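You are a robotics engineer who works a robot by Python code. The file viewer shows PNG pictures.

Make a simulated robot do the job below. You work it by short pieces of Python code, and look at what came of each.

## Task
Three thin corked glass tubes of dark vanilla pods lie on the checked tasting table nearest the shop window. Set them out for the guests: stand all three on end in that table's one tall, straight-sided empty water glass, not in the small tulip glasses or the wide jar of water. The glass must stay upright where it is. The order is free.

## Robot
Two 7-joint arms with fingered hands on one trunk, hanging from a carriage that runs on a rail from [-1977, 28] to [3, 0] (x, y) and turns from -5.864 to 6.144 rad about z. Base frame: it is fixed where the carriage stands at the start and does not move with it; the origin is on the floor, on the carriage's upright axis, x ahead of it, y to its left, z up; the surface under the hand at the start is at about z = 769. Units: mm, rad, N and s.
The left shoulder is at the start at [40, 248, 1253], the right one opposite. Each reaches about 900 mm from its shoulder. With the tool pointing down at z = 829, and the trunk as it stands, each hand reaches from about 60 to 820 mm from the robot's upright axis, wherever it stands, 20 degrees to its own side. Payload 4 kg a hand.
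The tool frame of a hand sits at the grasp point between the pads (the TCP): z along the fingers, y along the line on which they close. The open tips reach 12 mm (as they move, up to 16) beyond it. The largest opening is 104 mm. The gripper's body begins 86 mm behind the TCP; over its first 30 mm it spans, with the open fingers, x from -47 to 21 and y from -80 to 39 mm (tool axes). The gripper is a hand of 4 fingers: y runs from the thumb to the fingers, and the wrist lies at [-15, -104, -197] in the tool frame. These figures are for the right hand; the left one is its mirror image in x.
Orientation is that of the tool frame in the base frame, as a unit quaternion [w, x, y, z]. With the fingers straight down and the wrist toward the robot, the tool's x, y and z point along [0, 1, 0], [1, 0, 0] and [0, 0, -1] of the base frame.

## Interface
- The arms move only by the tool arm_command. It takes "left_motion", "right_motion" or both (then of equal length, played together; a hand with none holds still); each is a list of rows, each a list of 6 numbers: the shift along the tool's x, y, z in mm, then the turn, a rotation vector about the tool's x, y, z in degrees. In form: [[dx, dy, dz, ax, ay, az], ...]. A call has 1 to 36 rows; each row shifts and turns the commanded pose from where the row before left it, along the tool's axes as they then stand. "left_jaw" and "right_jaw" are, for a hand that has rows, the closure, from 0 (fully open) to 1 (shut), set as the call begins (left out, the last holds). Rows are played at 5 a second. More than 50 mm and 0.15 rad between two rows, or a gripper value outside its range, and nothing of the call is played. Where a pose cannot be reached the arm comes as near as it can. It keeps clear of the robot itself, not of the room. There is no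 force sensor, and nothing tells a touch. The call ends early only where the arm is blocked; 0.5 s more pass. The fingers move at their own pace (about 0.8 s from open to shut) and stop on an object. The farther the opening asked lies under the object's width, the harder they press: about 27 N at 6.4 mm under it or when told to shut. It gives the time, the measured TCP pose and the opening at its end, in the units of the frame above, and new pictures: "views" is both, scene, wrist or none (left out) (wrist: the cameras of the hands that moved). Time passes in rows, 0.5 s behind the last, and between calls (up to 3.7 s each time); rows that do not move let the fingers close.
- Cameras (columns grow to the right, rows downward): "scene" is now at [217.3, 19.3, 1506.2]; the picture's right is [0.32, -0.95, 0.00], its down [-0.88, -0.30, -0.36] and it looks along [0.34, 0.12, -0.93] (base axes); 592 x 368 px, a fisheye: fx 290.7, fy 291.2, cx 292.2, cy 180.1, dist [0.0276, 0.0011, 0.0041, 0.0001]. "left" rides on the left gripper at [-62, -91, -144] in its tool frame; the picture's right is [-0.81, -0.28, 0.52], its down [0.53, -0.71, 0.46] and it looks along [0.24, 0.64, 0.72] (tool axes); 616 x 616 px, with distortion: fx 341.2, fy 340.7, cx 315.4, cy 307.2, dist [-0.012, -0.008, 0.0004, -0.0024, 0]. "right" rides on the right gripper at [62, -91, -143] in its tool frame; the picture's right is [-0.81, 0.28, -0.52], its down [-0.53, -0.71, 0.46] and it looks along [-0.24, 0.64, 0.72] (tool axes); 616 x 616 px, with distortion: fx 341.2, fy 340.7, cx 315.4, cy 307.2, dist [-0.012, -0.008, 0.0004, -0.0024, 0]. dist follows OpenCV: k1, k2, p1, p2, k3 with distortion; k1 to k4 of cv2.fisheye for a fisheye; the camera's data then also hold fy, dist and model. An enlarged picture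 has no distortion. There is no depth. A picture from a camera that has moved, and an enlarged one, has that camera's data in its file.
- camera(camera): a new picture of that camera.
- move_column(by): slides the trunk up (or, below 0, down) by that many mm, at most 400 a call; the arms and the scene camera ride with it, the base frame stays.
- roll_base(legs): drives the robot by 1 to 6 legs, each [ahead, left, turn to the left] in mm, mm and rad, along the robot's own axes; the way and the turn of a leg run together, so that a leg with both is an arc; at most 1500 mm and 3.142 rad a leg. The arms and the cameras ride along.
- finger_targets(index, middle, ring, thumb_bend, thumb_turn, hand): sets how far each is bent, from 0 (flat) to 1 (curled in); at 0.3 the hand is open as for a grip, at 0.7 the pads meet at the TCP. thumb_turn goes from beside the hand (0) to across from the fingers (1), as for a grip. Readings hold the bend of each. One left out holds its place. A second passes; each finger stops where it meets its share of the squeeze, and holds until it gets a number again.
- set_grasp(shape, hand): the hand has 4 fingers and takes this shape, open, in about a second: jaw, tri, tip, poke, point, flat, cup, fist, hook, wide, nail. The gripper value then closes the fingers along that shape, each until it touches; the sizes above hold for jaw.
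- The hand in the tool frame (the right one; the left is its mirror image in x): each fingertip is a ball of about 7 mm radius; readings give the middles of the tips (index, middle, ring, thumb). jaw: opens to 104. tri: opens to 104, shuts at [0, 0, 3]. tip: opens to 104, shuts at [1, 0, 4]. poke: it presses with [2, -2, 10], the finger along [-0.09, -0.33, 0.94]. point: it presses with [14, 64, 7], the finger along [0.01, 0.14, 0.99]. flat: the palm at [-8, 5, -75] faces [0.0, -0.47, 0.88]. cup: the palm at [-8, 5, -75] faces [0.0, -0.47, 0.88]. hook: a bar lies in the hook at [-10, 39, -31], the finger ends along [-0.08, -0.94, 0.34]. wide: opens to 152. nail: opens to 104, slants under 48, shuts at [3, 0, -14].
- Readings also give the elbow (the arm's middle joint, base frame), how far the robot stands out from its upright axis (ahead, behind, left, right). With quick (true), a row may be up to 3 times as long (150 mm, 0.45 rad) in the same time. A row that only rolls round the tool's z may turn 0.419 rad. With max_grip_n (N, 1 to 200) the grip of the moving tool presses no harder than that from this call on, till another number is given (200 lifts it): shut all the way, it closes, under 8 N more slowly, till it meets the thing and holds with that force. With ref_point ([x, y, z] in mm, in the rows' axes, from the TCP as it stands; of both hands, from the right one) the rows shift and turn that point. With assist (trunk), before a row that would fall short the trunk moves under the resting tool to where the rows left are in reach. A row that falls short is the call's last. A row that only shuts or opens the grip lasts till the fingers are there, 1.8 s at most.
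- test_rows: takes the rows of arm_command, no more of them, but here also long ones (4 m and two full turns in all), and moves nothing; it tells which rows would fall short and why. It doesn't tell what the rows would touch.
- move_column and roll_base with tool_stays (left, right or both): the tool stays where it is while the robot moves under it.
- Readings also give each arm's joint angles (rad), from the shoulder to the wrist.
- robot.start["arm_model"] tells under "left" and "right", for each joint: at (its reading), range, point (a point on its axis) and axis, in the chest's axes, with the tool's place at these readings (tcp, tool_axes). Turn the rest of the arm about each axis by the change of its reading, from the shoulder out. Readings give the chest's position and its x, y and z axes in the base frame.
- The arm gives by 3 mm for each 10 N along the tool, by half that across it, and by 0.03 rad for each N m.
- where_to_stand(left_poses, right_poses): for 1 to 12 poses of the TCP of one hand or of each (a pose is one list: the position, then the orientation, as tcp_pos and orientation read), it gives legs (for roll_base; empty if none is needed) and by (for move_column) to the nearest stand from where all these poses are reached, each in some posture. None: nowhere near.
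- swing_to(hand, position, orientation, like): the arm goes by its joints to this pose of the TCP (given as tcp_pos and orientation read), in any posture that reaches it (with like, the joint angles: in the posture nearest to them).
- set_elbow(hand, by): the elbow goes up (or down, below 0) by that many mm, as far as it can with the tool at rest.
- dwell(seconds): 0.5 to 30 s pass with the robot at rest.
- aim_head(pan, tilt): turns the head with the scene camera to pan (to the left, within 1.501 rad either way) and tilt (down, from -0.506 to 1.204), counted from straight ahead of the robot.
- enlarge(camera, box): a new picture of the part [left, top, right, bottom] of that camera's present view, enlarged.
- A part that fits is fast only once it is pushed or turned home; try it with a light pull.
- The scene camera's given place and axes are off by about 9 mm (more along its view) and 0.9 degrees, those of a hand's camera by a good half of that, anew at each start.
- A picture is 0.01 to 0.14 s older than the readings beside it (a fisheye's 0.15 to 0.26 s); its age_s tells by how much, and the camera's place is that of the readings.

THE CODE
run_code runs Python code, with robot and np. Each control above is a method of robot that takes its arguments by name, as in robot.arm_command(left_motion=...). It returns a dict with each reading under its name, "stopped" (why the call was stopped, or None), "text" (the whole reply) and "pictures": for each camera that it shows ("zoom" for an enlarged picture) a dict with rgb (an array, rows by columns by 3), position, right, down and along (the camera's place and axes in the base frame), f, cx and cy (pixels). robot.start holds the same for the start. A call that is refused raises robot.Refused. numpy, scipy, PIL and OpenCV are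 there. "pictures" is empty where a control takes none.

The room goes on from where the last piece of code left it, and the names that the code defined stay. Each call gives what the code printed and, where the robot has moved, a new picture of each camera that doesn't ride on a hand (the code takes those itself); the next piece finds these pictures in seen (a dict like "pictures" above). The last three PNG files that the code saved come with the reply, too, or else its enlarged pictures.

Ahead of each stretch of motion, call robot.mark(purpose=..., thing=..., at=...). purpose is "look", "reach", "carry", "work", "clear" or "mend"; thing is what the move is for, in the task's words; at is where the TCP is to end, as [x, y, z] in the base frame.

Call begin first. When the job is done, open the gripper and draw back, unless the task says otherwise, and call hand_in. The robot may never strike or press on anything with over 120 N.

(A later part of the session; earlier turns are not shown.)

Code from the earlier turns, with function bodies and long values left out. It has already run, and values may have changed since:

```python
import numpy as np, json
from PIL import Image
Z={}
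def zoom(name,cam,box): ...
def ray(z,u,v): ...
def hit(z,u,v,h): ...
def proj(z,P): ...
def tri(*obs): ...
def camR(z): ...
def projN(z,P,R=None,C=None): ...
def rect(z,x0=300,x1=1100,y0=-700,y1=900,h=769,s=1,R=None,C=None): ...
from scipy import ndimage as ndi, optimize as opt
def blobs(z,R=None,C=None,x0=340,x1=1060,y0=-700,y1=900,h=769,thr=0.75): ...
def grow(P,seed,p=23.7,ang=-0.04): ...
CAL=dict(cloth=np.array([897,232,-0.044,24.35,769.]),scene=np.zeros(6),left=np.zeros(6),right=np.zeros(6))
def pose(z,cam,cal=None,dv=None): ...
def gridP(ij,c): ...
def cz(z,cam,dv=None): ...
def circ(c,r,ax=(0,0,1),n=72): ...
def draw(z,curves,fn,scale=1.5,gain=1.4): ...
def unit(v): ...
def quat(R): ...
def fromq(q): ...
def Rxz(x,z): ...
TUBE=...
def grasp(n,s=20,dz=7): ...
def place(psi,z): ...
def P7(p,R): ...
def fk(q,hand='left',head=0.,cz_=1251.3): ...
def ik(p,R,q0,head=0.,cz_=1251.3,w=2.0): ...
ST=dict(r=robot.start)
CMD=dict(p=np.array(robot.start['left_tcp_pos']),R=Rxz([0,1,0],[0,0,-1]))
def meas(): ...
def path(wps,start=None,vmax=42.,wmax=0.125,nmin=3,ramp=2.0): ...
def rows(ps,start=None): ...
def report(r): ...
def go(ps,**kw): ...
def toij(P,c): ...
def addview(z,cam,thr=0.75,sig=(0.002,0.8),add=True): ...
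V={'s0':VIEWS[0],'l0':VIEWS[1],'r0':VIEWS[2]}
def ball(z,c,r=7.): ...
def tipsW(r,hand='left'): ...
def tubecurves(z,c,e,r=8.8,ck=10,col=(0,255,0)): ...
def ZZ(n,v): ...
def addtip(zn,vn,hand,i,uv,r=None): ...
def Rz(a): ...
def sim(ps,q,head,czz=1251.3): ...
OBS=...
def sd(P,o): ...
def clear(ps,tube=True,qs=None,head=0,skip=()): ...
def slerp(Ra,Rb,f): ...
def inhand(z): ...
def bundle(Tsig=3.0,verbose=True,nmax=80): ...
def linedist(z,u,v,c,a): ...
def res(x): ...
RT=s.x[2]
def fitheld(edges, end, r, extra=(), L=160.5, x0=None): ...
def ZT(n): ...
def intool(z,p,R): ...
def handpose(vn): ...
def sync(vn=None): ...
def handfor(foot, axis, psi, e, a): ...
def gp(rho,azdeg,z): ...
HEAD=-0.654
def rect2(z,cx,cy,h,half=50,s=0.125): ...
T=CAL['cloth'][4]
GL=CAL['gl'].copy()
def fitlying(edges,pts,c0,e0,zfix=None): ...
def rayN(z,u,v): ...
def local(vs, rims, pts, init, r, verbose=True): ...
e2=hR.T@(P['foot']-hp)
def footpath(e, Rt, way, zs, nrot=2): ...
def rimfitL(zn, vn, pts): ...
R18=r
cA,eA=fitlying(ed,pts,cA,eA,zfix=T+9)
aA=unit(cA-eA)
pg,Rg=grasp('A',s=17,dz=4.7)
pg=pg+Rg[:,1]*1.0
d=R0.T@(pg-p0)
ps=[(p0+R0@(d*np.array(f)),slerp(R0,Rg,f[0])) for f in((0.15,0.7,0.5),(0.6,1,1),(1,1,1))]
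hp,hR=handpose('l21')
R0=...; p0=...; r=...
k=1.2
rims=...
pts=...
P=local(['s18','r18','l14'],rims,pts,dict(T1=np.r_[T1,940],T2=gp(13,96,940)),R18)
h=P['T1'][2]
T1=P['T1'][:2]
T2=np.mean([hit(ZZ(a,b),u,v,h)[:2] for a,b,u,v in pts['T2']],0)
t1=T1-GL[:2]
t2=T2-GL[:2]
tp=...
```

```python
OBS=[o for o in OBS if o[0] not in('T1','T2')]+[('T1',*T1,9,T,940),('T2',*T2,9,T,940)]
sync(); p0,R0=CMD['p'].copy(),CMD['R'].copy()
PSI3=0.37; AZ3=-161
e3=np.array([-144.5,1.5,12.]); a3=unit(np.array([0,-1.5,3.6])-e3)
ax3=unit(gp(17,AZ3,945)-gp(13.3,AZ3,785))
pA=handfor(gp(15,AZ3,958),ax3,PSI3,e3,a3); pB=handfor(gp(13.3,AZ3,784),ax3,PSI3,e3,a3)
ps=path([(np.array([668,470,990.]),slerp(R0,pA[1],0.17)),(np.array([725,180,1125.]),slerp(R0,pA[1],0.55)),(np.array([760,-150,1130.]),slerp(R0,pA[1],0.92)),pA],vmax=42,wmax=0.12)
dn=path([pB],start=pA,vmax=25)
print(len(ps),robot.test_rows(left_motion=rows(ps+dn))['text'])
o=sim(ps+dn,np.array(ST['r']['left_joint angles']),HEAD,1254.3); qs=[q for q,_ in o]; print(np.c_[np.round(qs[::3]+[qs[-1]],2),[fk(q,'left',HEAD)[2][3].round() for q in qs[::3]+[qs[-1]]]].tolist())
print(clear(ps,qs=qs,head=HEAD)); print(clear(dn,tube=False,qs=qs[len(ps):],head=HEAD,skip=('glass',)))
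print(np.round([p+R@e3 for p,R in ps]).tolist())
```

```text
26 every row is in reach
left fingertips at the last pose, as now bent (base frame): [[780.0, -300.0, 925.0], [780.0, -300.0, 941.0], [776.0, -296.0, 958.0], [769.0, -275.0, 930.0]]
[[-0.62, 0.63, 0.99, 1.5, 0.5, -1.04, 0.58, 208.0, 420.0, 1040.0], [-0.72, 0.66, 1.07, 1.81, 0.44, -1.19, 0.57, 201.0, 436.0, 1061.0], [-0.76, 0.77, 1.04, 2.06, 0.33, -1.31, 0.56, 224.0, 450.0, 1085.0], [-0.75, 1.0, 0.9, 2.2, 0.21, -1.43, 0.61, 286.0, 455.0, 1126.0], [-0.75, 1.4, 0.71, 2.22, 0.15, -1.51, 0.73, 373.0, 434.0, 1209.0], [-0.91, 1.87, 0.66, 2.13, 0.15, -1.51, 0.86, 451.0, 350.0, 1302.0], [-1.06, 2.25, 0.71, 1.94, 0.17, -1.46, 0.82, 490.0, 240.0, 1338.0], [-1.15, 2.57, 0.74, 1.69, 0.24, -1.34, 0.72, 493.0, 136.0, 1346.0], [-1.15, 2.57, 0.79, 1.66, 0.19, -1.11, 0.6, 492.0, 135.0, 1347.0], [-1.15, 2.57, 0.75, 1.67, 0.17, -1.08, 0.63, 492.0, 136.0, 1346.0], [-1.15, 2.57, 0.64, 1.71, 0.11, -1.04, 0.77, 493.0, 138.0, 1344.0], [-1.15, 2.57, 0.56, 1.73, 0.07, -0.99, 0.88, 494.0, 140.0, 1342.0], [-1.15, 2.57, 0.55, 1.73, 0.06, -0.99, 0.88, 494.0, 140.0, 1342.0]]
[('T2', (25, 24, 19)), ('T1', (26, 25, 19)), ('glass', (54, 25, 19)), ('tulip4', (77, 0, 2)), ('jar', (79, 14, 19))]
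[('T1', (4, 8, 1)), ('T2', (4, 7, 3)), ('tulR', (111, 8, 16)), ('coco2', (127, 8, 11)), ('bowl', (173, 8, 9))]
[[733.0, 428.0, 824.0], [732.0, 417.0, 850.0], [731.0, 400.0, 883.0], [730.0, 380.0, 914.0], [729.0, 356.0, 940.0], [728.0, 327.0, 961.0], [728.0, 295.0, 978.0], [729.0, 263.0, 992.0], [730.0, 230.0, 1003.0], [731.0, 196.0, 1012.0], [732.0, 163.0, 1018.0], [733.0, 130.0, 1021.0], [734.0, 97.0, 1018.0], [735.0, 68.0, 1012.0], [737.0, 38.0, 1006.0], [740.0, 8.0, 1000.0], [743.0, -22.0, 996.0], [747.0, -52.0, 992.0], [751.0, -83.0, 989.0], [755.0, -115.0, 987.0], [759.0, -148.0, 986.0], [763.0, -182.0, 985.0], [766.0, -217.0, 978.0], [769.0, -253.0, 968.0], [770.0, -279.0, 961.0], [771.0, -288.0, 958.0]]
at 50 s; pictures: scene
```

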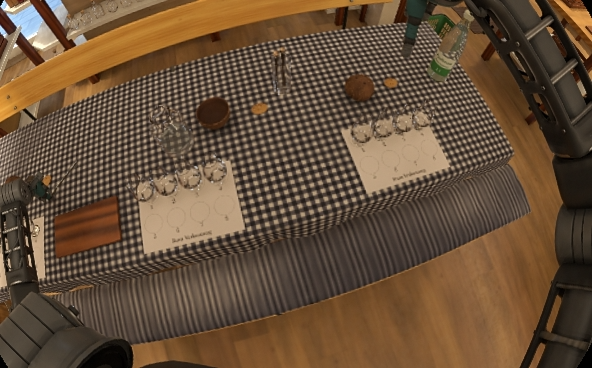

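```python
qa=np.array(ST['r']['left_joint angles'])
cands={}
for name,psim,w in(('a',-0.3,[((680,470,930),0.08),((730,230,1060),0.42),((775,-80,1115),0.85)]),
                   ('b',0.37,[((690,450,930),0.15),((750,220,1050),0.5),((775,-90,1115),0.85)]),
                   ('c',0.37,[((690,450,930),0.08),((750,220,1030),0.35),((775,-90,1110),0.78)]),
                   ('d',0.0,[((700,440,920),0.1),((765,200,1030),0.42),((780,-90,1110),0.85)])):
    Rm=handfor(gp(15,AZ3,958),ax3,psim,e3,a3)[1]
    ps=path([(np.array(p,float),slerp(R0,Rm,f)) for p,f in w]+[pA],vmax=42,wmax=0.12); cands[name]=ps
    o=sim(ps+dn,qa,HEAD,1254.3); qs=[q for q,_ in o]
    print(name,len(ps),robot.test_rows(left_motion=rows(ps+dn))['text'][:120].split('\n')[0],'max err',round(max(e for _,e in o),1),'max j2',round(max(q[1] for q in qs),2))
    print('  ',qs[len(ps)-1].round(2),qs[-1].round(2),fk(qs[-1],'left',HEAD)[2][3].round())
    print('  ',clear(ps,qs=qs,head=HEAD)); print('  ',clear(dn,tube=False,qs=qs[len(ps):],head=HEAD,skip=('glass',)))
```

```text
Traceback (most recent call last):
  File "code65", line 10, in <module>
    print(name,len(ps),robot.test_rows(left_motion=rows(ps+dn))['text'][:120].split('\n')[0],'max err',round(max(e for _,e in o),1),'max j2',round(max(q[1] for q in qs),2))
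                       ~~~~~~~~~~~~~~~^^^^^^^^^^^^^^^^^^^^^^^^^
Refused: the rows must be a list of 1 to 36 entries
at 50 s; pictures: none, as the robot has not moved
```

```python
dn2=[dn[len(dn)//2],dn[-1]]
for name,psim,w in(('a',-0.3,[((680,470,930),0.08),((730,230,1060),0.42),((775,-80,1115),0.85)]),
                   ('b',0.37,[((690,450,930),0.15),((750,220,1050),0.5),((775,-90,1115),0.85)]),
                   ('c',0.37,[((690,450,930),0.08),((750,220,1030),0.35),((775,-90,1110),0.78)]),
                   ('d',0.0,[((700,440,920),0.1),((765,200,1030),0.42),((780,-90,1110),0.85)])):
    Rm=handfor(gp(15,AZ3,958),ax3,psim,e3,a3)[1]
    ps=path([(np.array(p,float),slerp(R0,Rm,f)) for p,f in w]+[pA],vmax=42,wmax=0.12); cands[name]=ps
    o=sim(ps+dn,qa,HEAD,1254.3); qs=[q for q,_ in o]
    print(name,len(ps),robot.test_rows(left_motion=rows(ps+dn2))['text'][:160].split('\n')[0],'max err',round(max(e for _,e in o),1),'max j2',round(max(q[1] for q in qs),2))
    print('  ',qs[len(ps)-1].round(2),qs[-1].round(2),fk(qs[-1],'left',HEAD)[2][3].round())
    print('  ',clear(ps,qs=qs,head=HEAD)); print('  ',clear(dn,tube=False,qs=qs[len(ps):],head=HEAD,skip=('glass',)))
```

```text
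a 29 every row is in reach max err 0.0 max j2 1.25
   [ 0.93  0.29 -0.87  1.26 -0.59 -1.07 -0.24] [ 0.84  0.17 -1.    0.83 -0.91 -0.92  0.25] [ 400.   42. 1047.]
   [('T2', (23, 27, 19)), ('T1', (26, 28, 19)), ('jar', (50, 14, 19)), ('glass', (54, 28, 19)), ('tulip4', (81, 0, 2))]
   [('T1', (4, 8, 1)), ('T2', (4, 7, 3)), ('tulip3', (98, 8, 22)), ('tulR', (108, 8, 26)), ('coco2', (127, 8, 11))]
b 25 every row is in reach max err 0.0 max j2 1.28
   [ 0.96  0.32 -0.93  1.26 -0.55 -1.09 -0.2 ] [ 0.86  0.18 -1.06  0.83 -0.86 -0.94  0.27] [ 405.   42. 1052.]
   [('T2', (24, 23, 19)), ('T1', (26, 24, 19)), ('jar', (38, 11, 19)), ('glass', (54, 24, 19)), ('tulip4', (82, 0, 2))]
   [('T1', (4, 8, 1)), ('T2', (4, 7, 3)), ('tulip3', (99, 8, 22)), ('tulR', (108, 8, 26)), ('coco2', (127, 8, 11))]
c 25 every row is in reach max err 0.0 max j2 1.2
   [ 1.01  0.35 -1.03  1.26 -0.49 -1.12 -0.15] [ 0.9   0.2  -1.16  0.83 -0.79 -0.97  0.3 ] [ 412.   43. 1060.]
   [('T2', (23, 23, 19)), ('T1', (26, 24, 19)), ('jar', (54, 11, 19)), ('glass', (54, 24, 19)), ('tulip4', (81, 0, 2))]
   [('T1', (4, 8, 1)), ('T2', (4, 7, 3)), ('tulip3', (101, 8, 22)), ('tulR', (108, 8, 26)), ('coco2', (127, 8, 11))]
d 27 every row is in reach max err 0.0 max j2 1.19
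   [ 0.93  0.29 -0.87  1.26 -0.59 -1.07 -0.24] [ 0.84  0.17 -1.    0.83 -0.9  -0.92  0.25] [ 401.   42. 1047.]
   [('T2', (23, 25, 19)), ('T1', (26, 26, 19)), ('jar', (44, 11, 19)), ('glass', (54, 26, 19)), ('tulip4', (83, 0, 2))]
   [('T1', (4, 8, 1)), ('T2', (4, 7, 3)), ('tulip3', (98, 8, 22)), ('tulR', (108, 8, 26)), ('coco2', (127, 8, 11))]
at 50 s; pictures: scene
```

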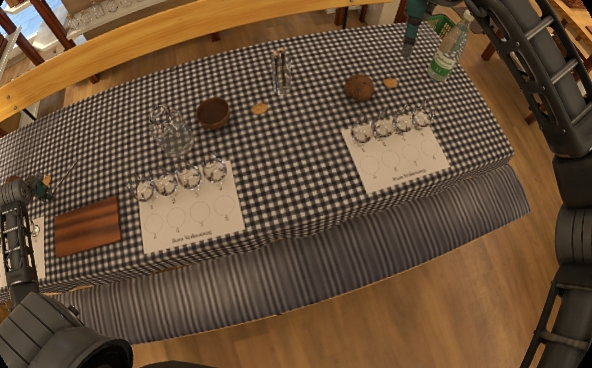

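```python
Z['s23']=robot.camera(camera='scene')['pictures']['scene']; V['s23']=addview(Z['s23'],'scene',add=False); V['l23']=addview(Z['l23'],'left',add=False)
zoom('s23a','scene',[30,150,90,210]); zoom('l23e','left',[496,170,616,290]); zoom('l23a','left',[260,300,400,440])
hp,hR=handpose('l23'); print(hp.round(1))
for n,v in(('s23a','s23'),('l23e','l23'),('l23a','l23')):
    z=ZZ(n,v); draw(z,[],n+'.png',gain=2,scale=1.3)
```

```text
view scene 709 of 709 med 0.24 [ 0.02 -0.07  0.11] [-1.1 -0.8 -0.5]
view left 218 of 230 med 0.27 [-0.01 -0.08 -0.01] [-0.4  2.5 -1.1]
s23a {'position': [183.9, -117.3, 1507.3], 'right': [-0.3263, -0.9453, 0.0001], 'down': [-0.881, 0.3041, -0.3623], 'along': [0.3425, -0.1183, -0.932], 'f': 1487.2, 'cx': 1809.7, 'cy': 296.5, 'age_s': 0.173, 'rgb': (592, 592, 3)}
l23e {'position': [611.3, 440.7, 972.1], 'right': [0.2631, -0.814, -0.5178], 'down': [-0.8931, -0.0026, -0.4498], 'along': [0.3648, 0.5808, -0.7277], 'f': 1655.7, 'cx': -883.6, 'cy': 692.2, 'age_s': 0.095, 'rgb': (616, 616, 3)}
l23a {'position': [611.3, 440.7, 972.1], 'right': [0.2631, -0.814, -0.5178], 'down': [-0.8931, -0.0026, -0.4498], 'along': [0.3648, 0.5808, -0.7277], 'f': 1493.6, 'cx': 242.9, 'cy': 31.6, 'age_s': 0.095, 'rgb': (616, 616, 3)}
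[645.7 547.2 827.4]
at 50 s; pictures: s23a.png, l23e.png, l23a.png
```

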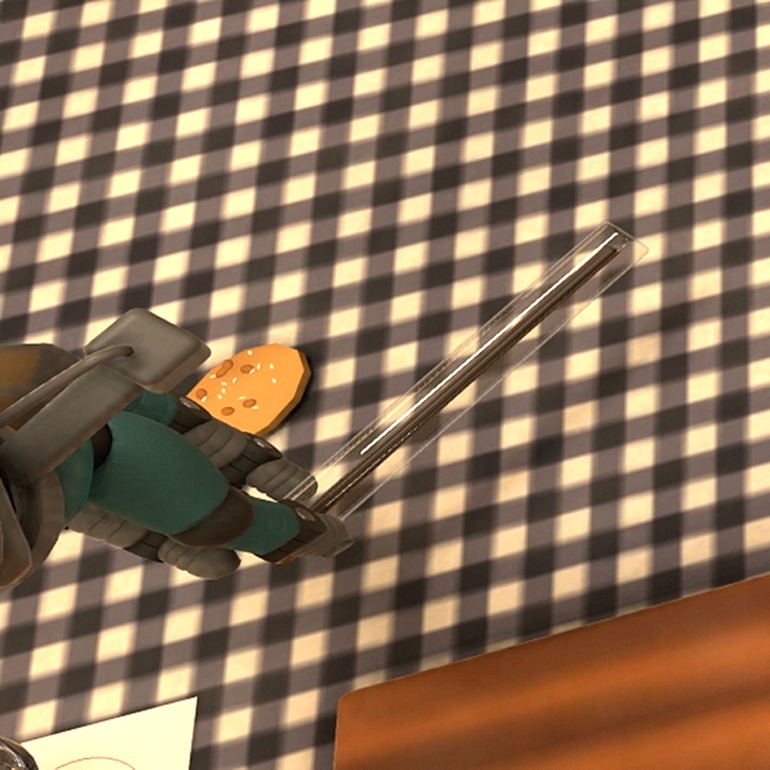

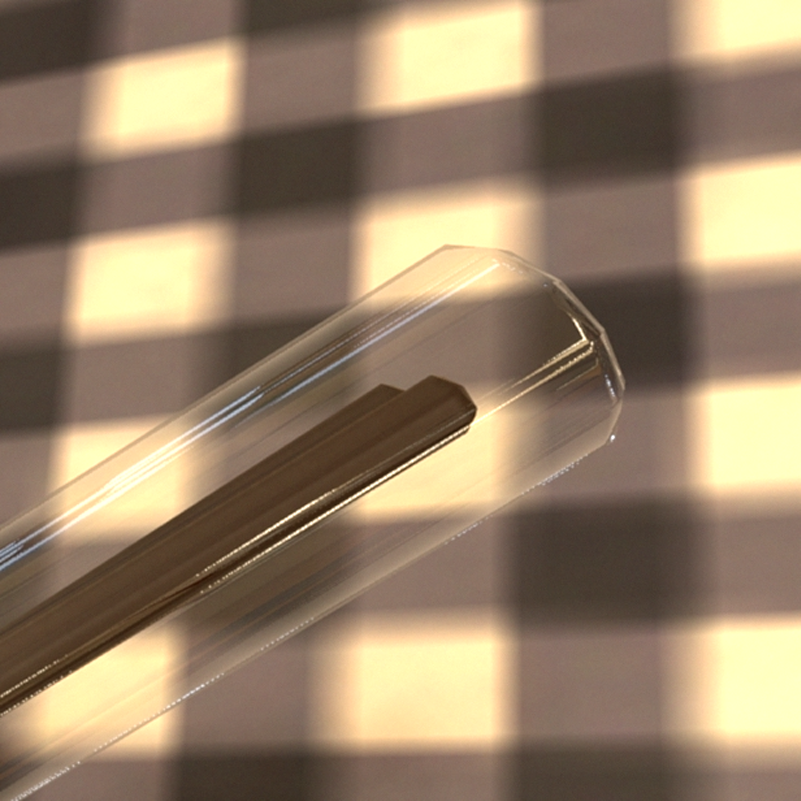

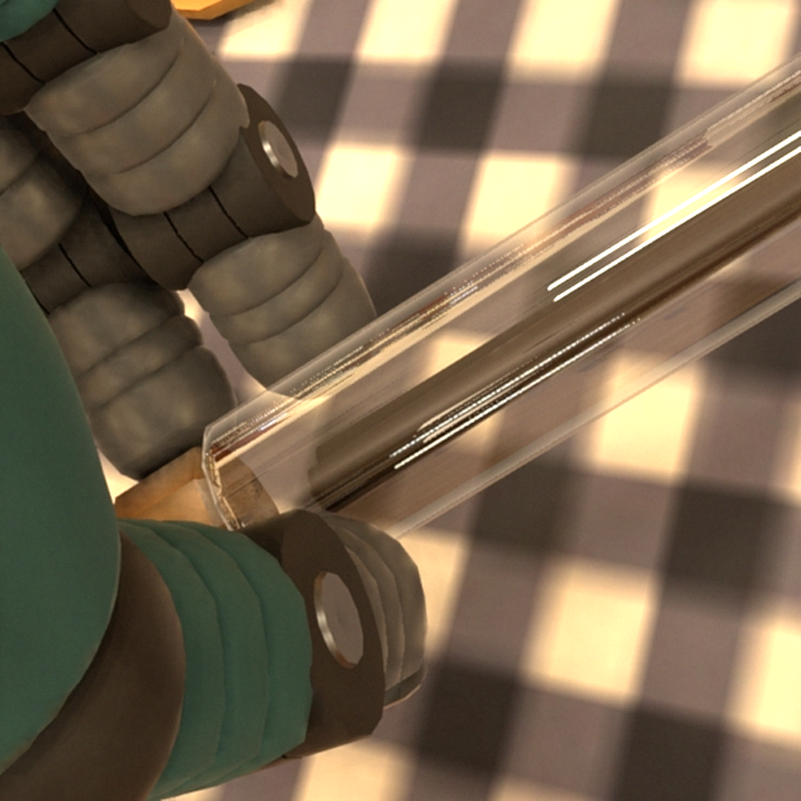

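```python
def fitheld2(edges,lip,end,extra=(),Lg=150.,g0=(-1.6,3.4)):
    def res(x):
        e=x[:3]; a=unit([1,x[3],x[4]]); o=[(linedist(z,u,v,e,a)-x[5])/0.2 for z,p in edges for u,v in p]+[(x[5]-8.85)/0.12]
        z,u,v=end; o+=list(np.cross(e-z['position'],ray(z,u,v))/0.4)
        z,u,v=lip; o+=list(np.cross(e+a*(Lg+x[6])-z['position'],ray(z,u,v))/0.4)+[x[6]/0.5]
        g=e+a*(0-e[0])/a[0]; o+=[(g[1]-g0[0])/0.7,(g[2]-g0[1])/1.5]
        for z,u,v,s_,sg in extra: o+=list(np.cross(e+a*s_-z['position'],ray(z,u,v))/sg)
        return o
    s=opt.least_squares(res,[-143,0,8,0,0,8.85,0],loss='soft_l1'); e=s.x[:3]; a=unit([1,s.x[3],s.x[4]])
    print('foot',e.round(1),'lip',(e+a*Lg).round(1),'r,dL',s.x[5:].round(2),'res',s.fun.round(1),'sd',np.sqrt(np.diag(np.linalg.inv(s.jac.T@s.jac)))[:3].round(1)); return e,a
def lipfrom(z,uv_up):
    # the lip's centre from the corner where it meets the upper outline
    return uv_up
ed2=[(ZT('l14e'),[(0,421),(200,306),(365,205),(165,552),(330,452),(495,358)]),(ZT('l14a'),[(150,322),(300,231),(450,138),(600,46),(400,355),(500,300)])]
print('second tube, triangulated',e2.round(1)); fitheld2(ed2,(ZT('l14a'),179,394),(ZT('l14e'),429,281))
k=1.3
ed3=[(ZT('l23e'),np.array([(0,528),(220,388),(440,248),(20,797),(300,630),(605,445)])/k),(ZT('l23a'),np.array([(208,425),(400,302),(600,180),(790,63),(400,536),(600,417),(795,301)])/k)]
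fitheld2(ed3,(ZT('l23a'),254/k,516/k),(ZT('l23e'),527/k,344/k))
e3,a3=fitheld2(ed3,(ZT('l23a'),254/k,516/k),(ZT('l23e'),527/k,344/k),extra=[(intool(ZZ('s23a','s23'),hp,hR),628/k,234/k,0,1.0)])
```

```text
second tube, triangulated [-143.7    1.4   10.3]
foot [-143.2    1.    10.2] lip [ 6.6 -2.2  2.3] r,dL [8.86 0.17] res [ 0.2 -1.7 -0.9  0.9 -1.2 -1.  -0.5  0.1  1.5  2.5  0.   1.1  0.   0.
 -0.3  0.2  0.4  0.2 -0.3  0.3 -0.6 -0.5] sd [0.7 0.9 1.4]
foot [-143.9    4.5   11.4] lip [ 5.7 -2.3  4.2] r,dL [8.73 0.09] res [-0.4 -0.   0.4 -0.8 -0.  -0.1  0.2  1.  -0.6 -1.5 -0.7  0.   0.8 -1.
  0.1 -0.1  0.1  0.9 -0.  -0.4  0.2 -0.6  0.7] sd [0.6 0.8 1.3]
foot [-144.3    5.    12.2] lip [ 5.3 -2.4  4. ] r,dL [8.74 0.29] res [-0.3  0.1  0.5 -0.8  0.  -0.   0.1  0.9 -0.6 -1.6 -0.9 -0.1  0.7 -0.9
  0.1 -0.2  0.2  0.9  0.2 -0.5  0.6 -0.8  0.6  1.1 -0.4  0.2] sd [0.5 0.7 1.1]
at 50 s; pictures: none, as the robot has not moved
```

```python
e3=np.array([-144.2,4.8,11.9]); a3=unit(np.array([5.4,-2.3,4.1])-e3)
pA=handfor(gp(15.5,AZ3,958),ax3,PSI3,e3,a3); pB=handfor(gp(13.3,AZ3,784),ax3,PSI3,e3,a3)
ps=path([(np.array(p,float),slerp(R0,pA[1],f)) for p,f in[((690,450,935),0.08),((750,220,1040),0.35),((775,-90,1115),0.78)]]+[pA],vmax=42,wmax=0.12)
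t=robot.test_rows(left_motion=rows(ps+path([pB],start=pA,vmax=45,ramp=0)))['text']; print(len(ps),t)
o=sim(ps,qa,HEAD,1254.3); qs=[q for q,_ in o]; print(qs[-1].round(2),clear(ps,qs=qs,head=HEAD))
if t.startswith('every') and max(q[1] for q in qs)<1.4:
    r=go(ps,views='both'); Z['l24']=r['pictures']['left']; Z['s24']=r['pictures']['scene']; R24=r
    zoom('l24e','left',[496,170,616,290]); zoom('l24a','left',[260,300,400,440]); zoom('s24g','scene',[250,5,330,100])
    for n in('l24e','l24a','s24g'): draw(Z[n],[],n+'.png',gain=1.7,scale=1.3)
```

```text
25 every row is in reach
left fingertips at the last pose, as now bent (base frame): [[779.0, -300.0, 924.0], [780.0, -301.0, 940.0], [775.0, -297.0, 957.0], [768.0, -276.0, 930.0]]
[ 1.03  0.35 -1.04  1.26 -0.47 -1.13 -0.17] [('T2', (24, 23, 19)), ('T1', (27, 24, 19)), ('glass', (54, 24, 19)), ('jar', (59, 11, 19)), ('tulip4', (81, 0, 2))]
t 55.5 stopped None tcp [ 767.3 -292.  1105.1] err [3.3 0.4 2.5] [-0.39 -0.34  0.29] w 11.9
 tips [[-5.1, 12.0, 4.5], [11.3, 12.6, 4.3], [28.1, 5.8, 0.5], [0.0, -15.0, 2.5]] bend [0.66, 0.66, 0.7, 0.64, 1.0]
 q [1.052, 0.365, -1.079, 1.257, -0.452, -1.133, -0.145] elbow [459.9, 74.2, 1109.1] chest [0.5, 0.3, 1252.3] [0.5, -0.8, -0.652]
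l24e {'position': [597.4, -259.2, 1049.0], 'right': [0.3493, 0.4655, -0.8132], 'down': [0.1852, 0.8164, 0.5469], 'along': [0.9185, -0.3417, 0.199], 'f': 1655.7, 'cx': -883.6, 'cy': 692.2, 'age_s': 0.096, 'rgb': (616, 616, 3)}
l24a {'position': [597.4, -259.2, 1049.0], 'right': [0.3493, 0.4655, -0.8132], 'down': [0.1852, 0.8164, 0.5469], 'along': [0.9185, -0.3417, 0.199], 'f': 1493.6, 'cx': 242.9, 'cy': 31.6, 'age_s': 0.096, 'rgb': (616, 616, 3)}
s24g {'position': [183.9, -117.3, 1505.6], 'right': [-0.3263, -0.9453, 0.0], 'down': [-0.881, 0.3041, -0.3624], 'along': [0.3425, -0.1182, -0.932], 'f': 1477.2, 'cx': 308.7, 'cy': 1007.6, 'age_s': 0.174, 'rgb': (592, 592, 3)}
at 55 s; pictures: scene, l24e.png, l24a.png, s24g.png
```

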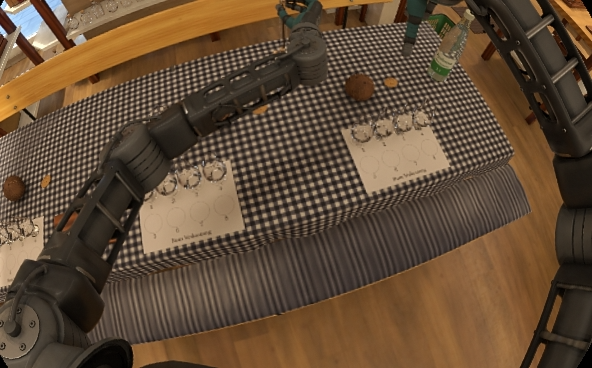

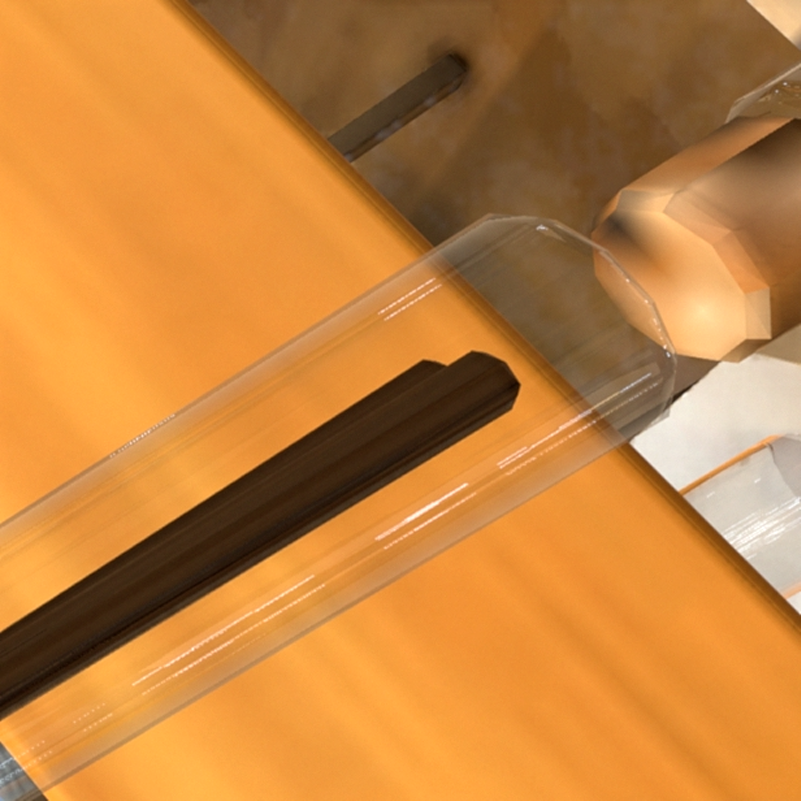

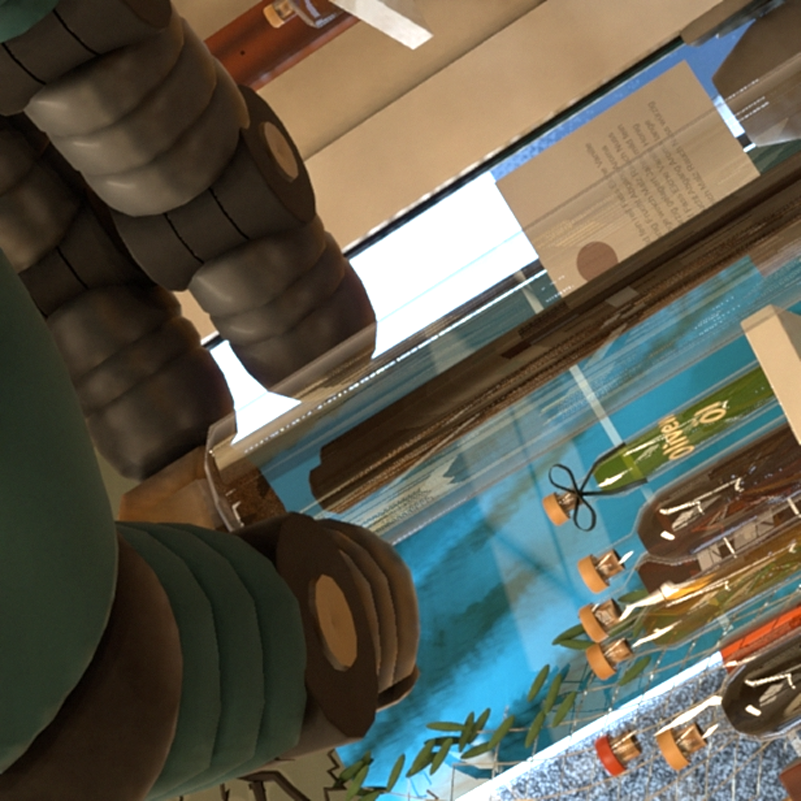

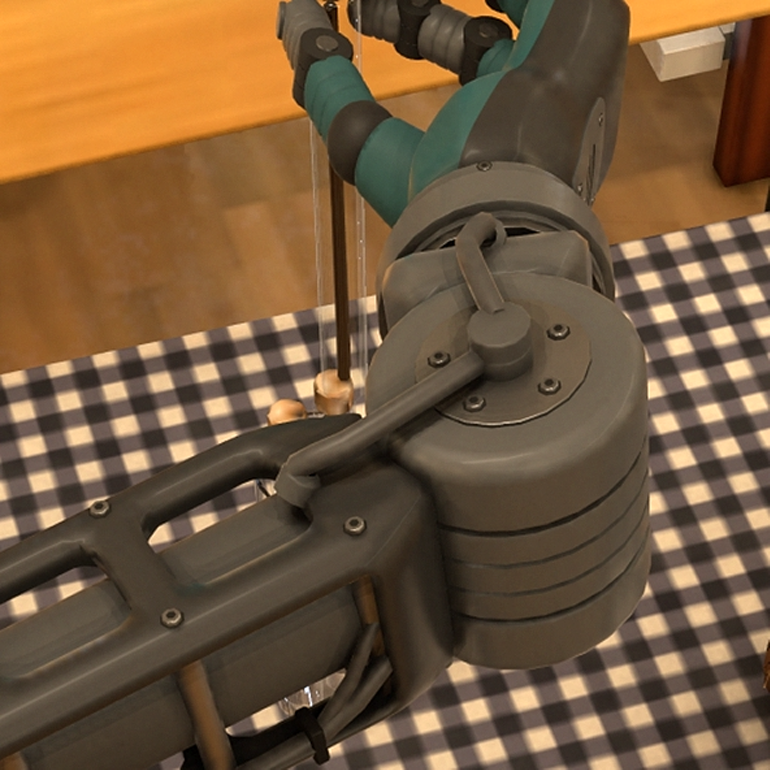

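```python
V['s24']=addview(Z['s24'],'scene',add=False)
try: V['l24']=addview(Z['l24'],'left',add=False)
except Exception as ex: print(ex)
zoom('s24f','scene',[262,25,307,70]); zoom('r24g','right',[0,130,140,270]); zoom('l24g','left',[476,120,616,320])
for n in('s24f','r24g','l24g'): draw(Z[n],[],n+'.png',gain=1.8,scale=1.3)
ed3=[(ZT('l24e'),np.array([(0,521),(175,411),(485,215),(48,797),(360,601),(655,421)])/k),(ZT('l24a'),np.array([(210,425),(400,303),(490,246),(400,540)])/k)]
e3b,a3b=fitheld2(ed3,(ZT('l24a'),257/k,516/k),(ZT('l24e'),575/k,314/k))
```

```text
view scene 461 of 461 med 0.26 [-0.   -0.03  0.12] [-0.7 -0.6 -0.2]
view left 22 of 24 med 0.12 [ 0.08 -0.07  0.12] [0.2 0.8 1.7]
s24f {'position': [183.9, -117.3, 1505.6], 'right': [-0.3263, -0.9453, 0.0], 'down': [-0.881, 0.3041, -0.3624], 'along': [0.3425, -0.1182, -0.932], 'f': 2208.4, 'cx': 360.4, 'cy': 1379.2, 'age_s': 0.174, 'rgb': (592, 592, 3)}
r24g {'position': [462.3, -327.8, 1353.8], 'right': [-0.2758, -0.8102, 0.5171], 'down': [-0.8902, 0.0123, -0.4555], 'along': [0.3627, -0.5859, -0.7246], 'f': 1442.5, 'cx': 1357.5, 'cy': 770.3, 'age_s': 0.092, 'rgb': (616, 616, 3)}
l24g {'position': [597.4, -259.2, 1049.0], 'right': [0.3493, 0.4655, -0.8132], 'down': [0.1852, 0.8164, 0.5469], 'along': [0.9185, -0.3417, 0.199], 'f': 1019.4, 'cx': -372.2, 'cy': 577.3, 'age_s': 0.096, 'rgb': (616, 616, 3)}
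foot [-144.3    1.2    5.8] lip [ 5.7 -2.3  4.4] r,dL [8.84 0.04] res [ 0.2 -0.1 -0.3  2.2 -0.2 -0.8 -0.3  0.3  0.2 -0.3 -0.1 -0.  -0.1  0.
  1.  -0.1 -0.4  0.1 -0.8  0.7] sd [0.7 0.9 1.4]
at 55 s; pictures: s24f.png, r24g.png, l24g.png
```

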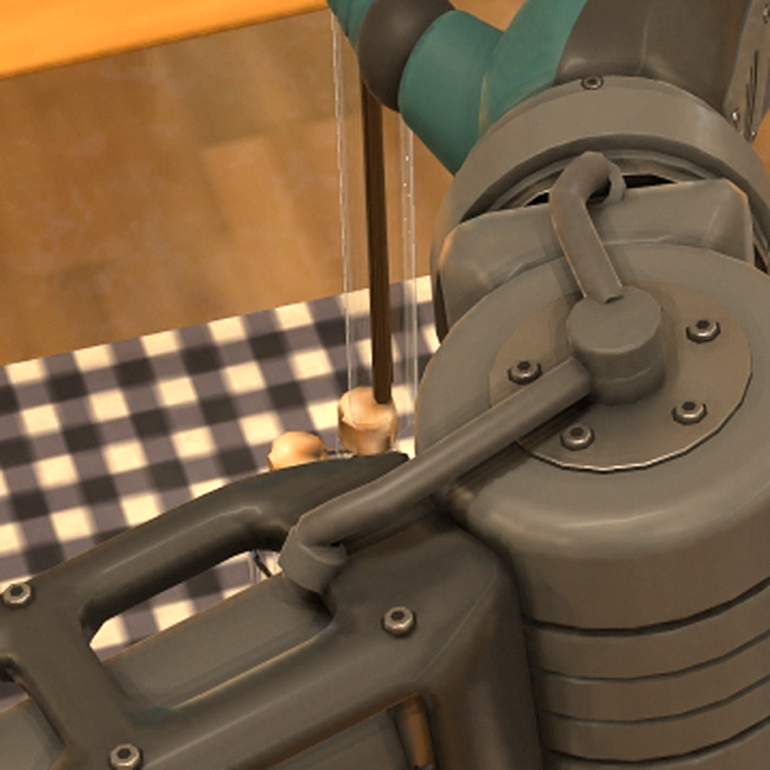

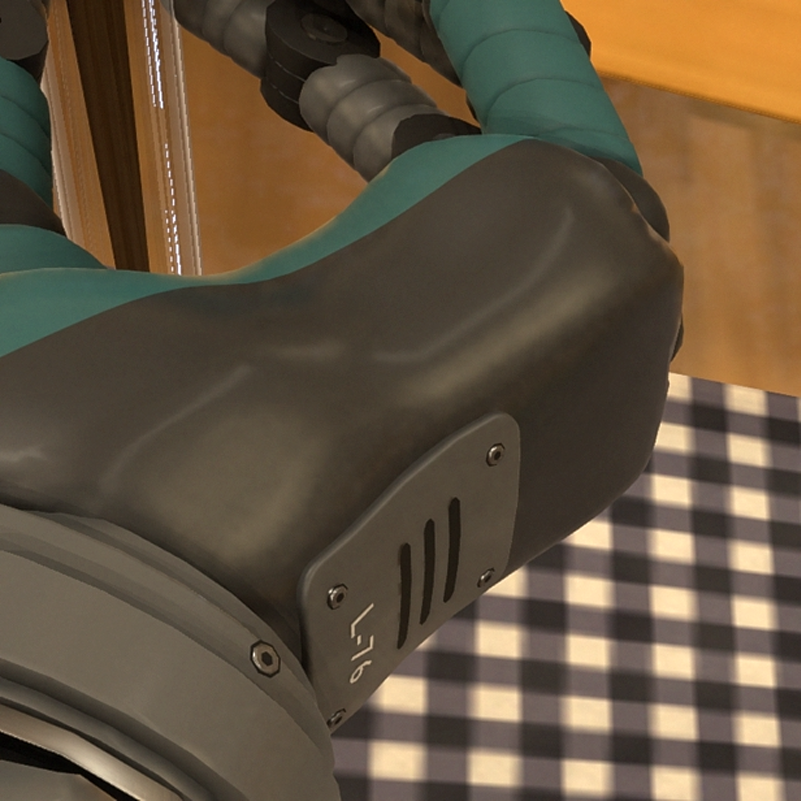

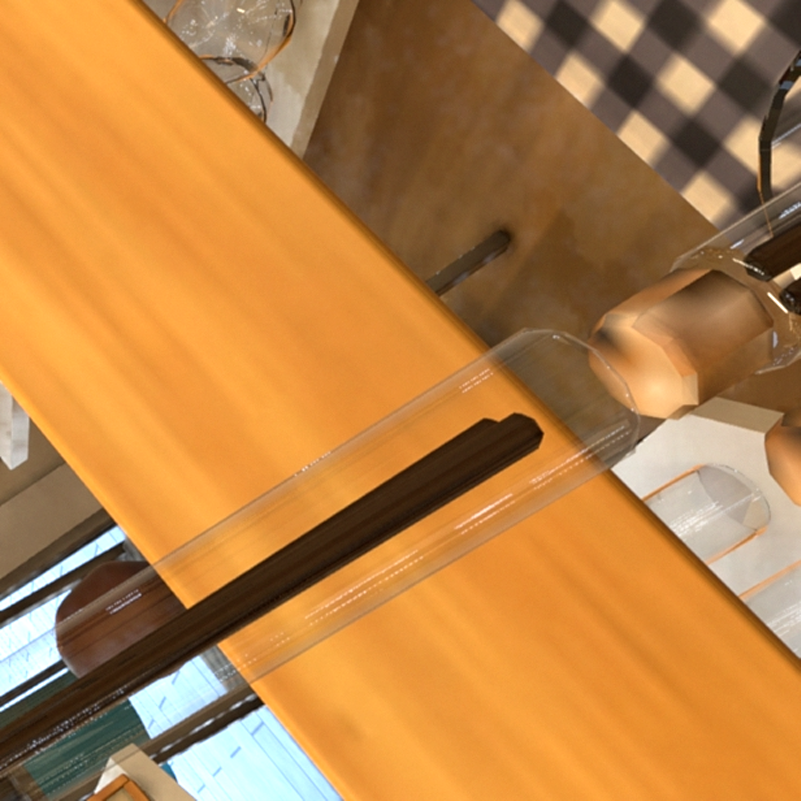

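```python
def lockL(vn,fixed,rimz=None,rimpts=()):
    v=V[vn]; c=CAL['cloth']
    def res(d):
        R,C=pose(v['z'],'left',CAL,d); o=[(projN(v['z'],gridP(v['ij'],c),R,C)[0]-v['uv']).ravel()/0.8,d[:3]/0.003,d[3:]/1.5]
        for zn,u,w,Pw in fixed:
            z=cz(Z[zn],'left',d); o.append(np.cross(Pw-z['position'],ray(z,u,w))/0.5)
        if rimz:
            z=cz(Z[rimz],'left',d); o.append([(np.linalg.norm(hit(z,u,w,GL[2])[:2]-GL[:2])-GL[3])/0.7 for u,w in rimpts])
        return np.concatenate(o)
    s=opt.least_squares(res,np.zeros(6),x_scale=[.003]*3+[1.5]*3); v['dv']=s.x; print(np.degrees(s.x[:3]).round(2),s.x[3:].round(1),s.fun[-3*len(fixed)-len(rimpts):].round(1))
lockL('l24',[('l24e',677/k,272/k,np.r_[T1,939.4])],'l24g',np.array([(797,62),(776,105),(765,145),(766,195)])/k)
hp,hR=handpose('l24'); print(hp.round(1),R24['left_tcp_pos'],'foot',(hp+hR@e3b-GL[:3]).round(1),'top',(hp+hR@(e3b+160*a3b)-GL[:3]).round(1))
V['r24']=V['r18']
for n,v in(('s24f','s24'),('r24g','r24'),('l24g','l24')):
    z=ZZ(n,v); draw(z,[(circ(GL[:3],GL[3]),(255,0,0))]+tubecurves(z,hp+hR@(e3b+a3b*160),hp+hR@e3b,RT)+tubecurves(z,[*T1,939.4],[*T1,780],RT,col=(0,255,255))+tubecurves(z,[*T2,939.4],[*T2,780],RT,col=(0,255,255)),n+'.png',gain=1.8,scale=1.3)
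```

```text
[ 0.1  -0.11  0.21] [ 0.9 -0.5  0.6] [ 0.2 -0.2  0.5 -0.4 -0.7 -0.2  0.3]
[ 767.2 -293.1 1104.6] [767.3, -292.0, 1105.1] foot [-17.6  -5.5  52.1] top [-14.3  -6.9 212.1]
at 55 s; pictures: s24f.png, r24g.png, l24g.png
```

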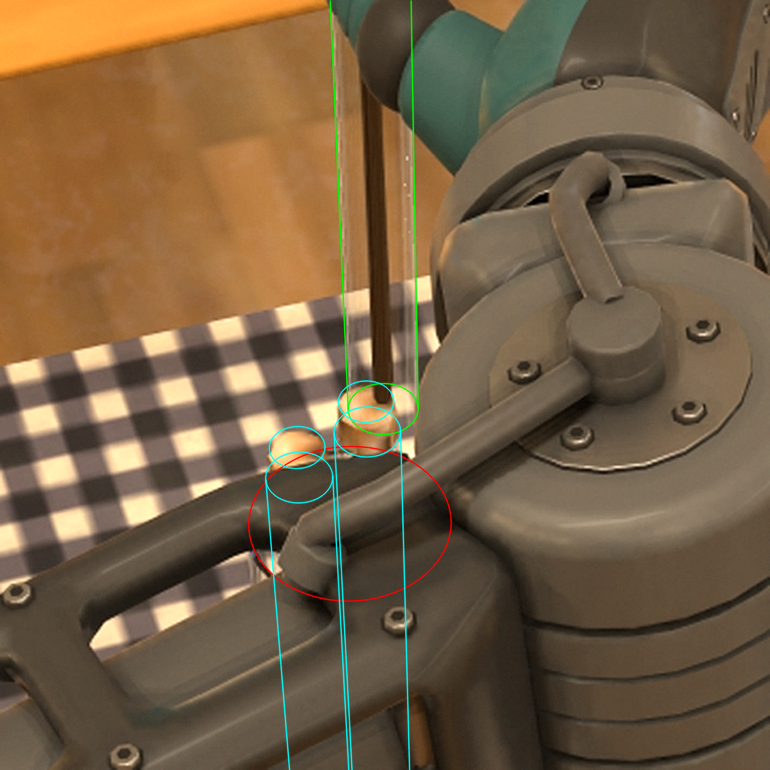

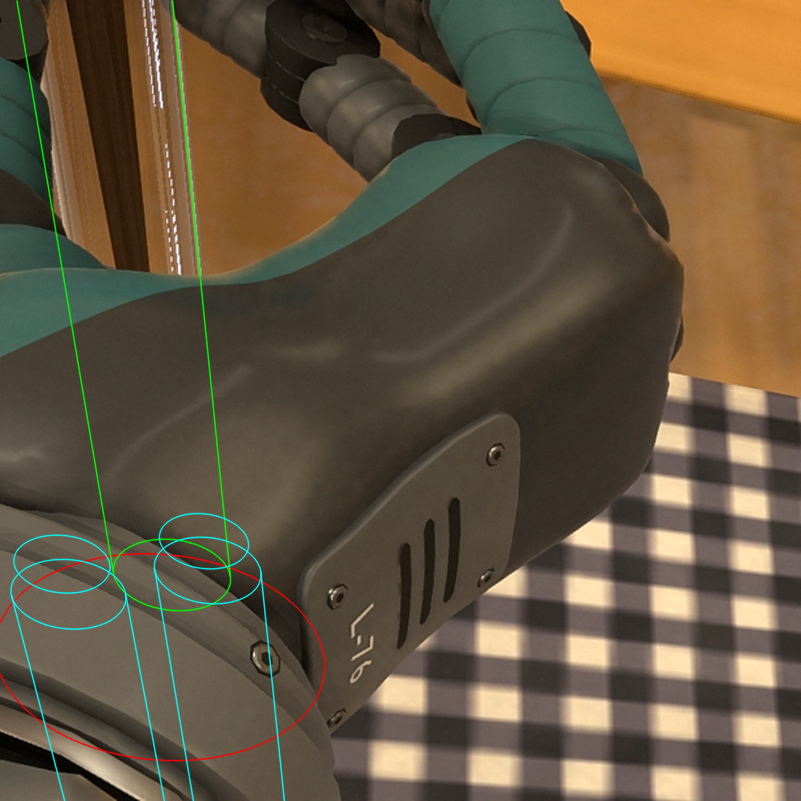

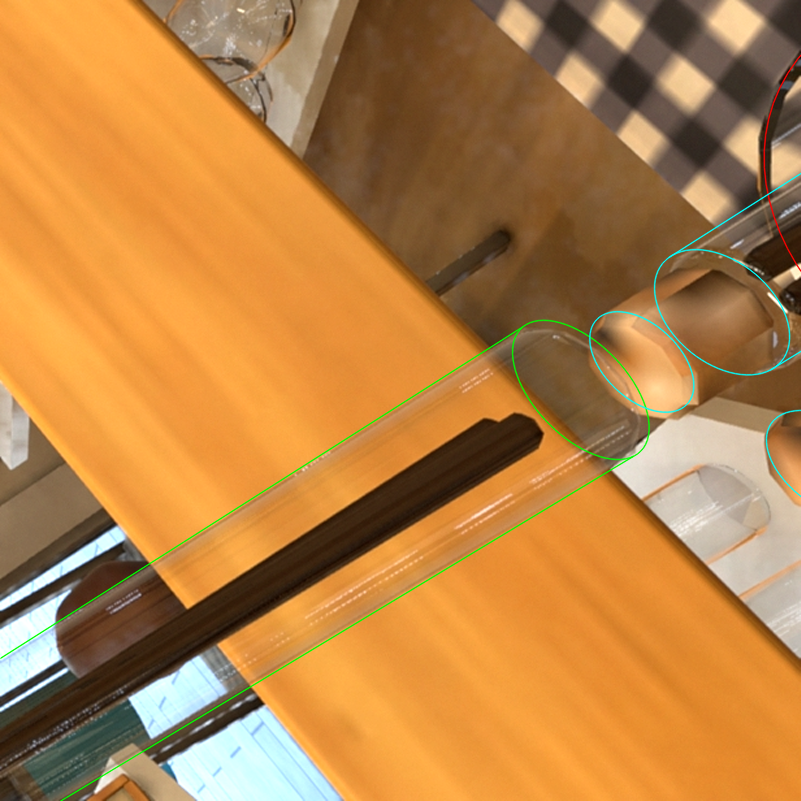

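```python
e3,a3=e3b,a3b
p,R=meas(); CMD['p']=0.8*hp+0.2*p; CMD['R']=slerp(R,hR,0.5)
ax3=unit(gp(16.6,AZ3,945)-gp(13.3,AZ3,785)); pB=handfor(gp(13.3,AZ3,783),ax3,PSI3,e3,a3); print(pB[0])
ps=footpath(e3,pB[1],[gp(15.2,AZ3,952),gp(14.8,AZ3,930),gp(14.2,AZ3,910),gp(13.3,AZ3,783)],[957,951,942,929,914,897,877,857,839,826,820],nrot=2)
print(np.round([p+R@e3-GL[:3] for p,R in ps],1).tolist())
t=robot.test_rows(left_motion=rows(ps+[pB]))['text']; print(t)
if t.startswith('every'):
    r=go(ps,views='both'); Z['l25']=r['pictures']['left']; Z['s25']=r['pictures']['scene']; R25=r
    zoom('r25g','right',[0,175,105,280]); zoom('l25a','left',[260,260,460,460]); zoom('s25g','scene',[250,28,315,98])
    for n in('r25g','l25a','s25g'): draw(Z[n],[],n+'.png',gain=1.7,scale=1.2)
```

```text
[ 766.33413468 -291.68720995  927.21596722]
[[-16.3, -5.2, 48.9], [-14.4, -4.9, 42.9], [-14.2, -4.9, 33.9], [-14.0, -4.8, 20.9], [-13.5, -4.7, 5.9], [-13.3, -4.6, -11.1], [-13.2, -4.5, -31.1], [-13.1, -4.5, -51.1], [-13.0, -4.5, -69.1], [-12.9, -4.4, -82.1], [-12.8, -4.4, -88.1]]
every row is in reach
left fingertips at the last pose, as now bent (base frame): [[775.0, -299.0, 921.0], [775.0, -299.0, 937.0], [770.0, -295.0, 954.0], [764.0, -274.0, 927.0]]
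t 57.9 stopped None tcp [ 766.9 -288.9  964.4] err [0.8 2.9 0.2] [ 0.49  0.17 -0.25] w 11.9
 tips [[-5.1, 12.0, 4.5], [11.3, 12.6, 4.3], [28.1, 5.8, 0.5], [0.0, -15.0, 2.5]] bend [0.66, 0.66, 0.7, 0.64, 1.0]
 q [0.927, 0.257, -1.185, 0.939, -0.742, -1.018, 0.216] elbow [424.4, 55.1, 1069.9] chest [-0.6, 0.6, 1255.1] [0.5, -0.8, -0.652]
r25g {'position': [462.3, -327.8, 1353.8], 'right': [-0.2758, -0.8102, 0.5172], 'down': [-0.8902, 0.0124, -0.4554], 'along': [0.3625, -0.586, -0.7246], 'f': 1924.8, 'cx': 1804.7, 'cy': 765.2, 'age_s': 0.088, 'rgb': (616, 616, 3)}
l25a {'position': [600.4, -253.2, 901.8], 'right': [0.386, 0.4672, -0.7955], 'down': [0.1681, 0.8122, 0.5586], 'along': [0.9071, -0.3492, 0.235], 'f': 1042.1, 'cx': 169.4, 'cy': 145.1, 'age_s': 0.092, 'rgb': (616, 616, 3)}
s25g {'position': [183.9, -117.3, 1508.2], 'right': [-0.3263, -0.9453, 0.0], 'down': [-0.8811, 0.3041, -0.3623], 'along': [0.3425, -0.1182, -0.9321], 'f': 2073.7, 'cx': 372.2, 'cy': 1191.2, 'age_s': 0.17, 'rgb': (592, 592, 3)}
at 58 s; pictures: scene, r25g.png, l25a.png, s25g.png
```

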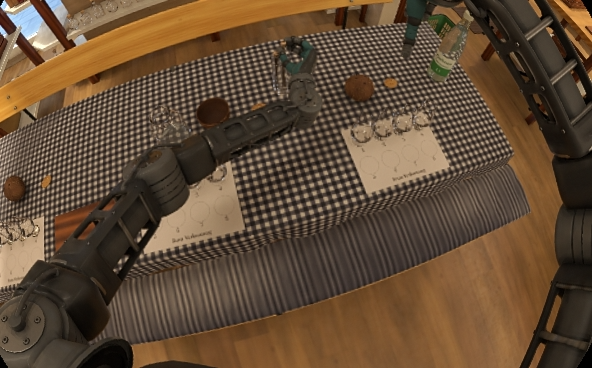

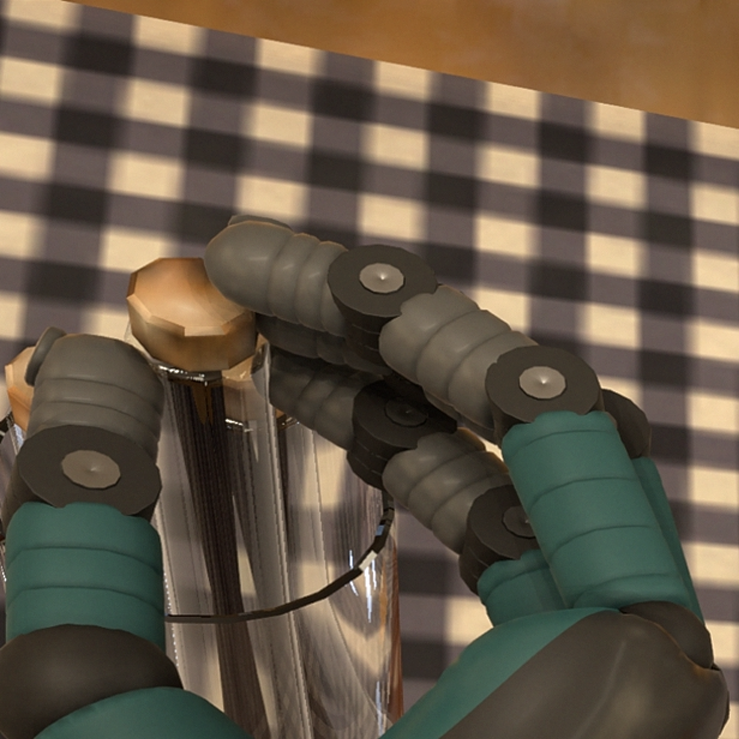

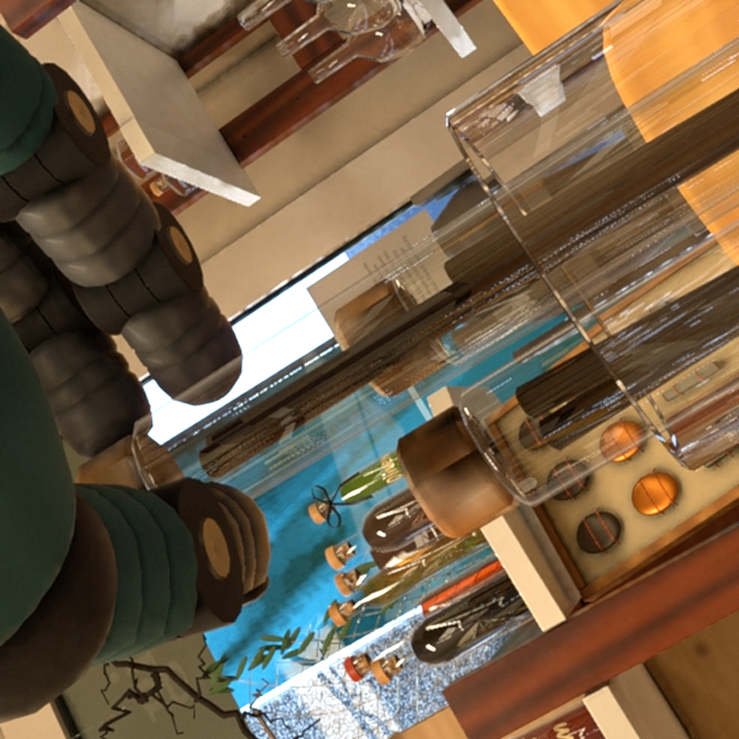

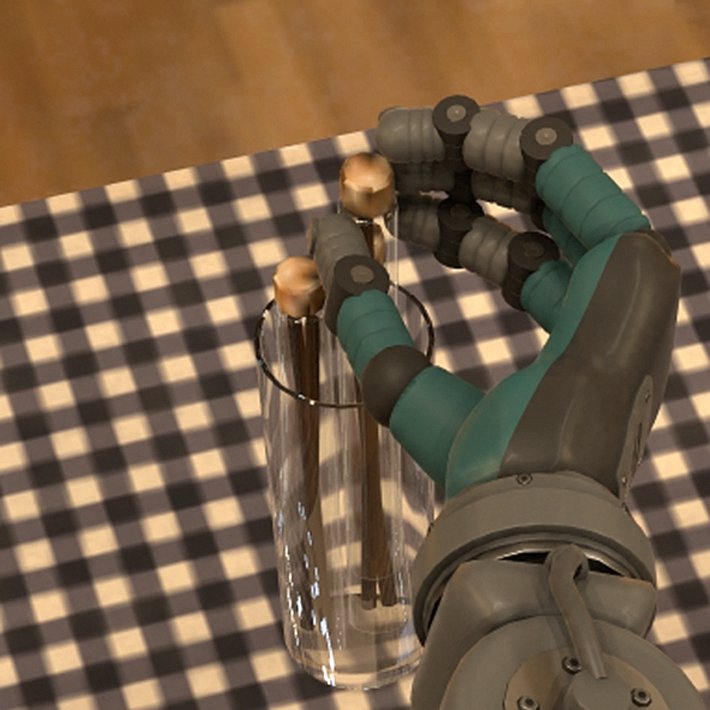

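```python
V['l25']=addview(Z['l25'],'left',add=False); V['s25']=dict(V['s14']); V['r25']=V['r18']
lockL('l25',[('l25a',360/1.2,358/1.2,np.r_[T1,939.4]),('l25a',425/1.2,490/1.2,np.r_[T2,939.4])])
hp,hR=handpose('l25'); print(hp.round(1),R25['left_tcp_pos'],CMD['p'].round(1),'foot',(hp+hR@e3-GL[:3]).round(1),'top',(hp+hR@(e3+160*a3)-GL[:3]).round(1))
print('cork top',tri((ZZ('r25g','r25'),187/1.2,296/1.2),(ZZ('s25g','s25'),365/1.2,172/1.2))[0]-GL[:3])
for n,t in(('T1',T1),('T2',T2)): print(n,(hR.T@(np.r_[t,hp[2]]-hp)).round(1))
for n,v in(('l25a','l25'),('s25g','s25'),('r25g','r25')):
    z=ZZ(n,v); draw(z,[(circ(GL[:3],GL[3]),(255,0,0))]+tubecurves(z,hp+hR@(e3+a3*160),hp+hR@e3,RT)+tubecurves(z,[*T1,939.4],[*T1,780],RT,col=(0,255,255))+tubecurves(z,[*T2,939.4],[*T2,780],RT,col=(0,255,255)),n+'.png',gain=1.5,scale=1.2)
```

```text
view left 70 of 76 med 0.15 [ 0.09  0.08 -0.08] [ 1.5 -0.7  1.6]
[ 0.08 -0.14 -0.11] [ 2.9 -1.8 -0.5] [-0.7 -1.7  2.1 -0.3 -1.   1.2]
[ 769.3 -290.8  963.1] [766.9, -288.9, 964.4] [ 766.1 -291.8  964.2] foot [ -9.3  -2.4 -89.2] top [-12.7  -4.6  70.8]
cork top [-15.31488564  -4.71324615  74.18413183]
T1 [-0.1  9.  22.3]
T2 [ -0.8 -15.4  21.2]
at 58 s; pictures: l25a.png, s25g.png, r25g.png
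```

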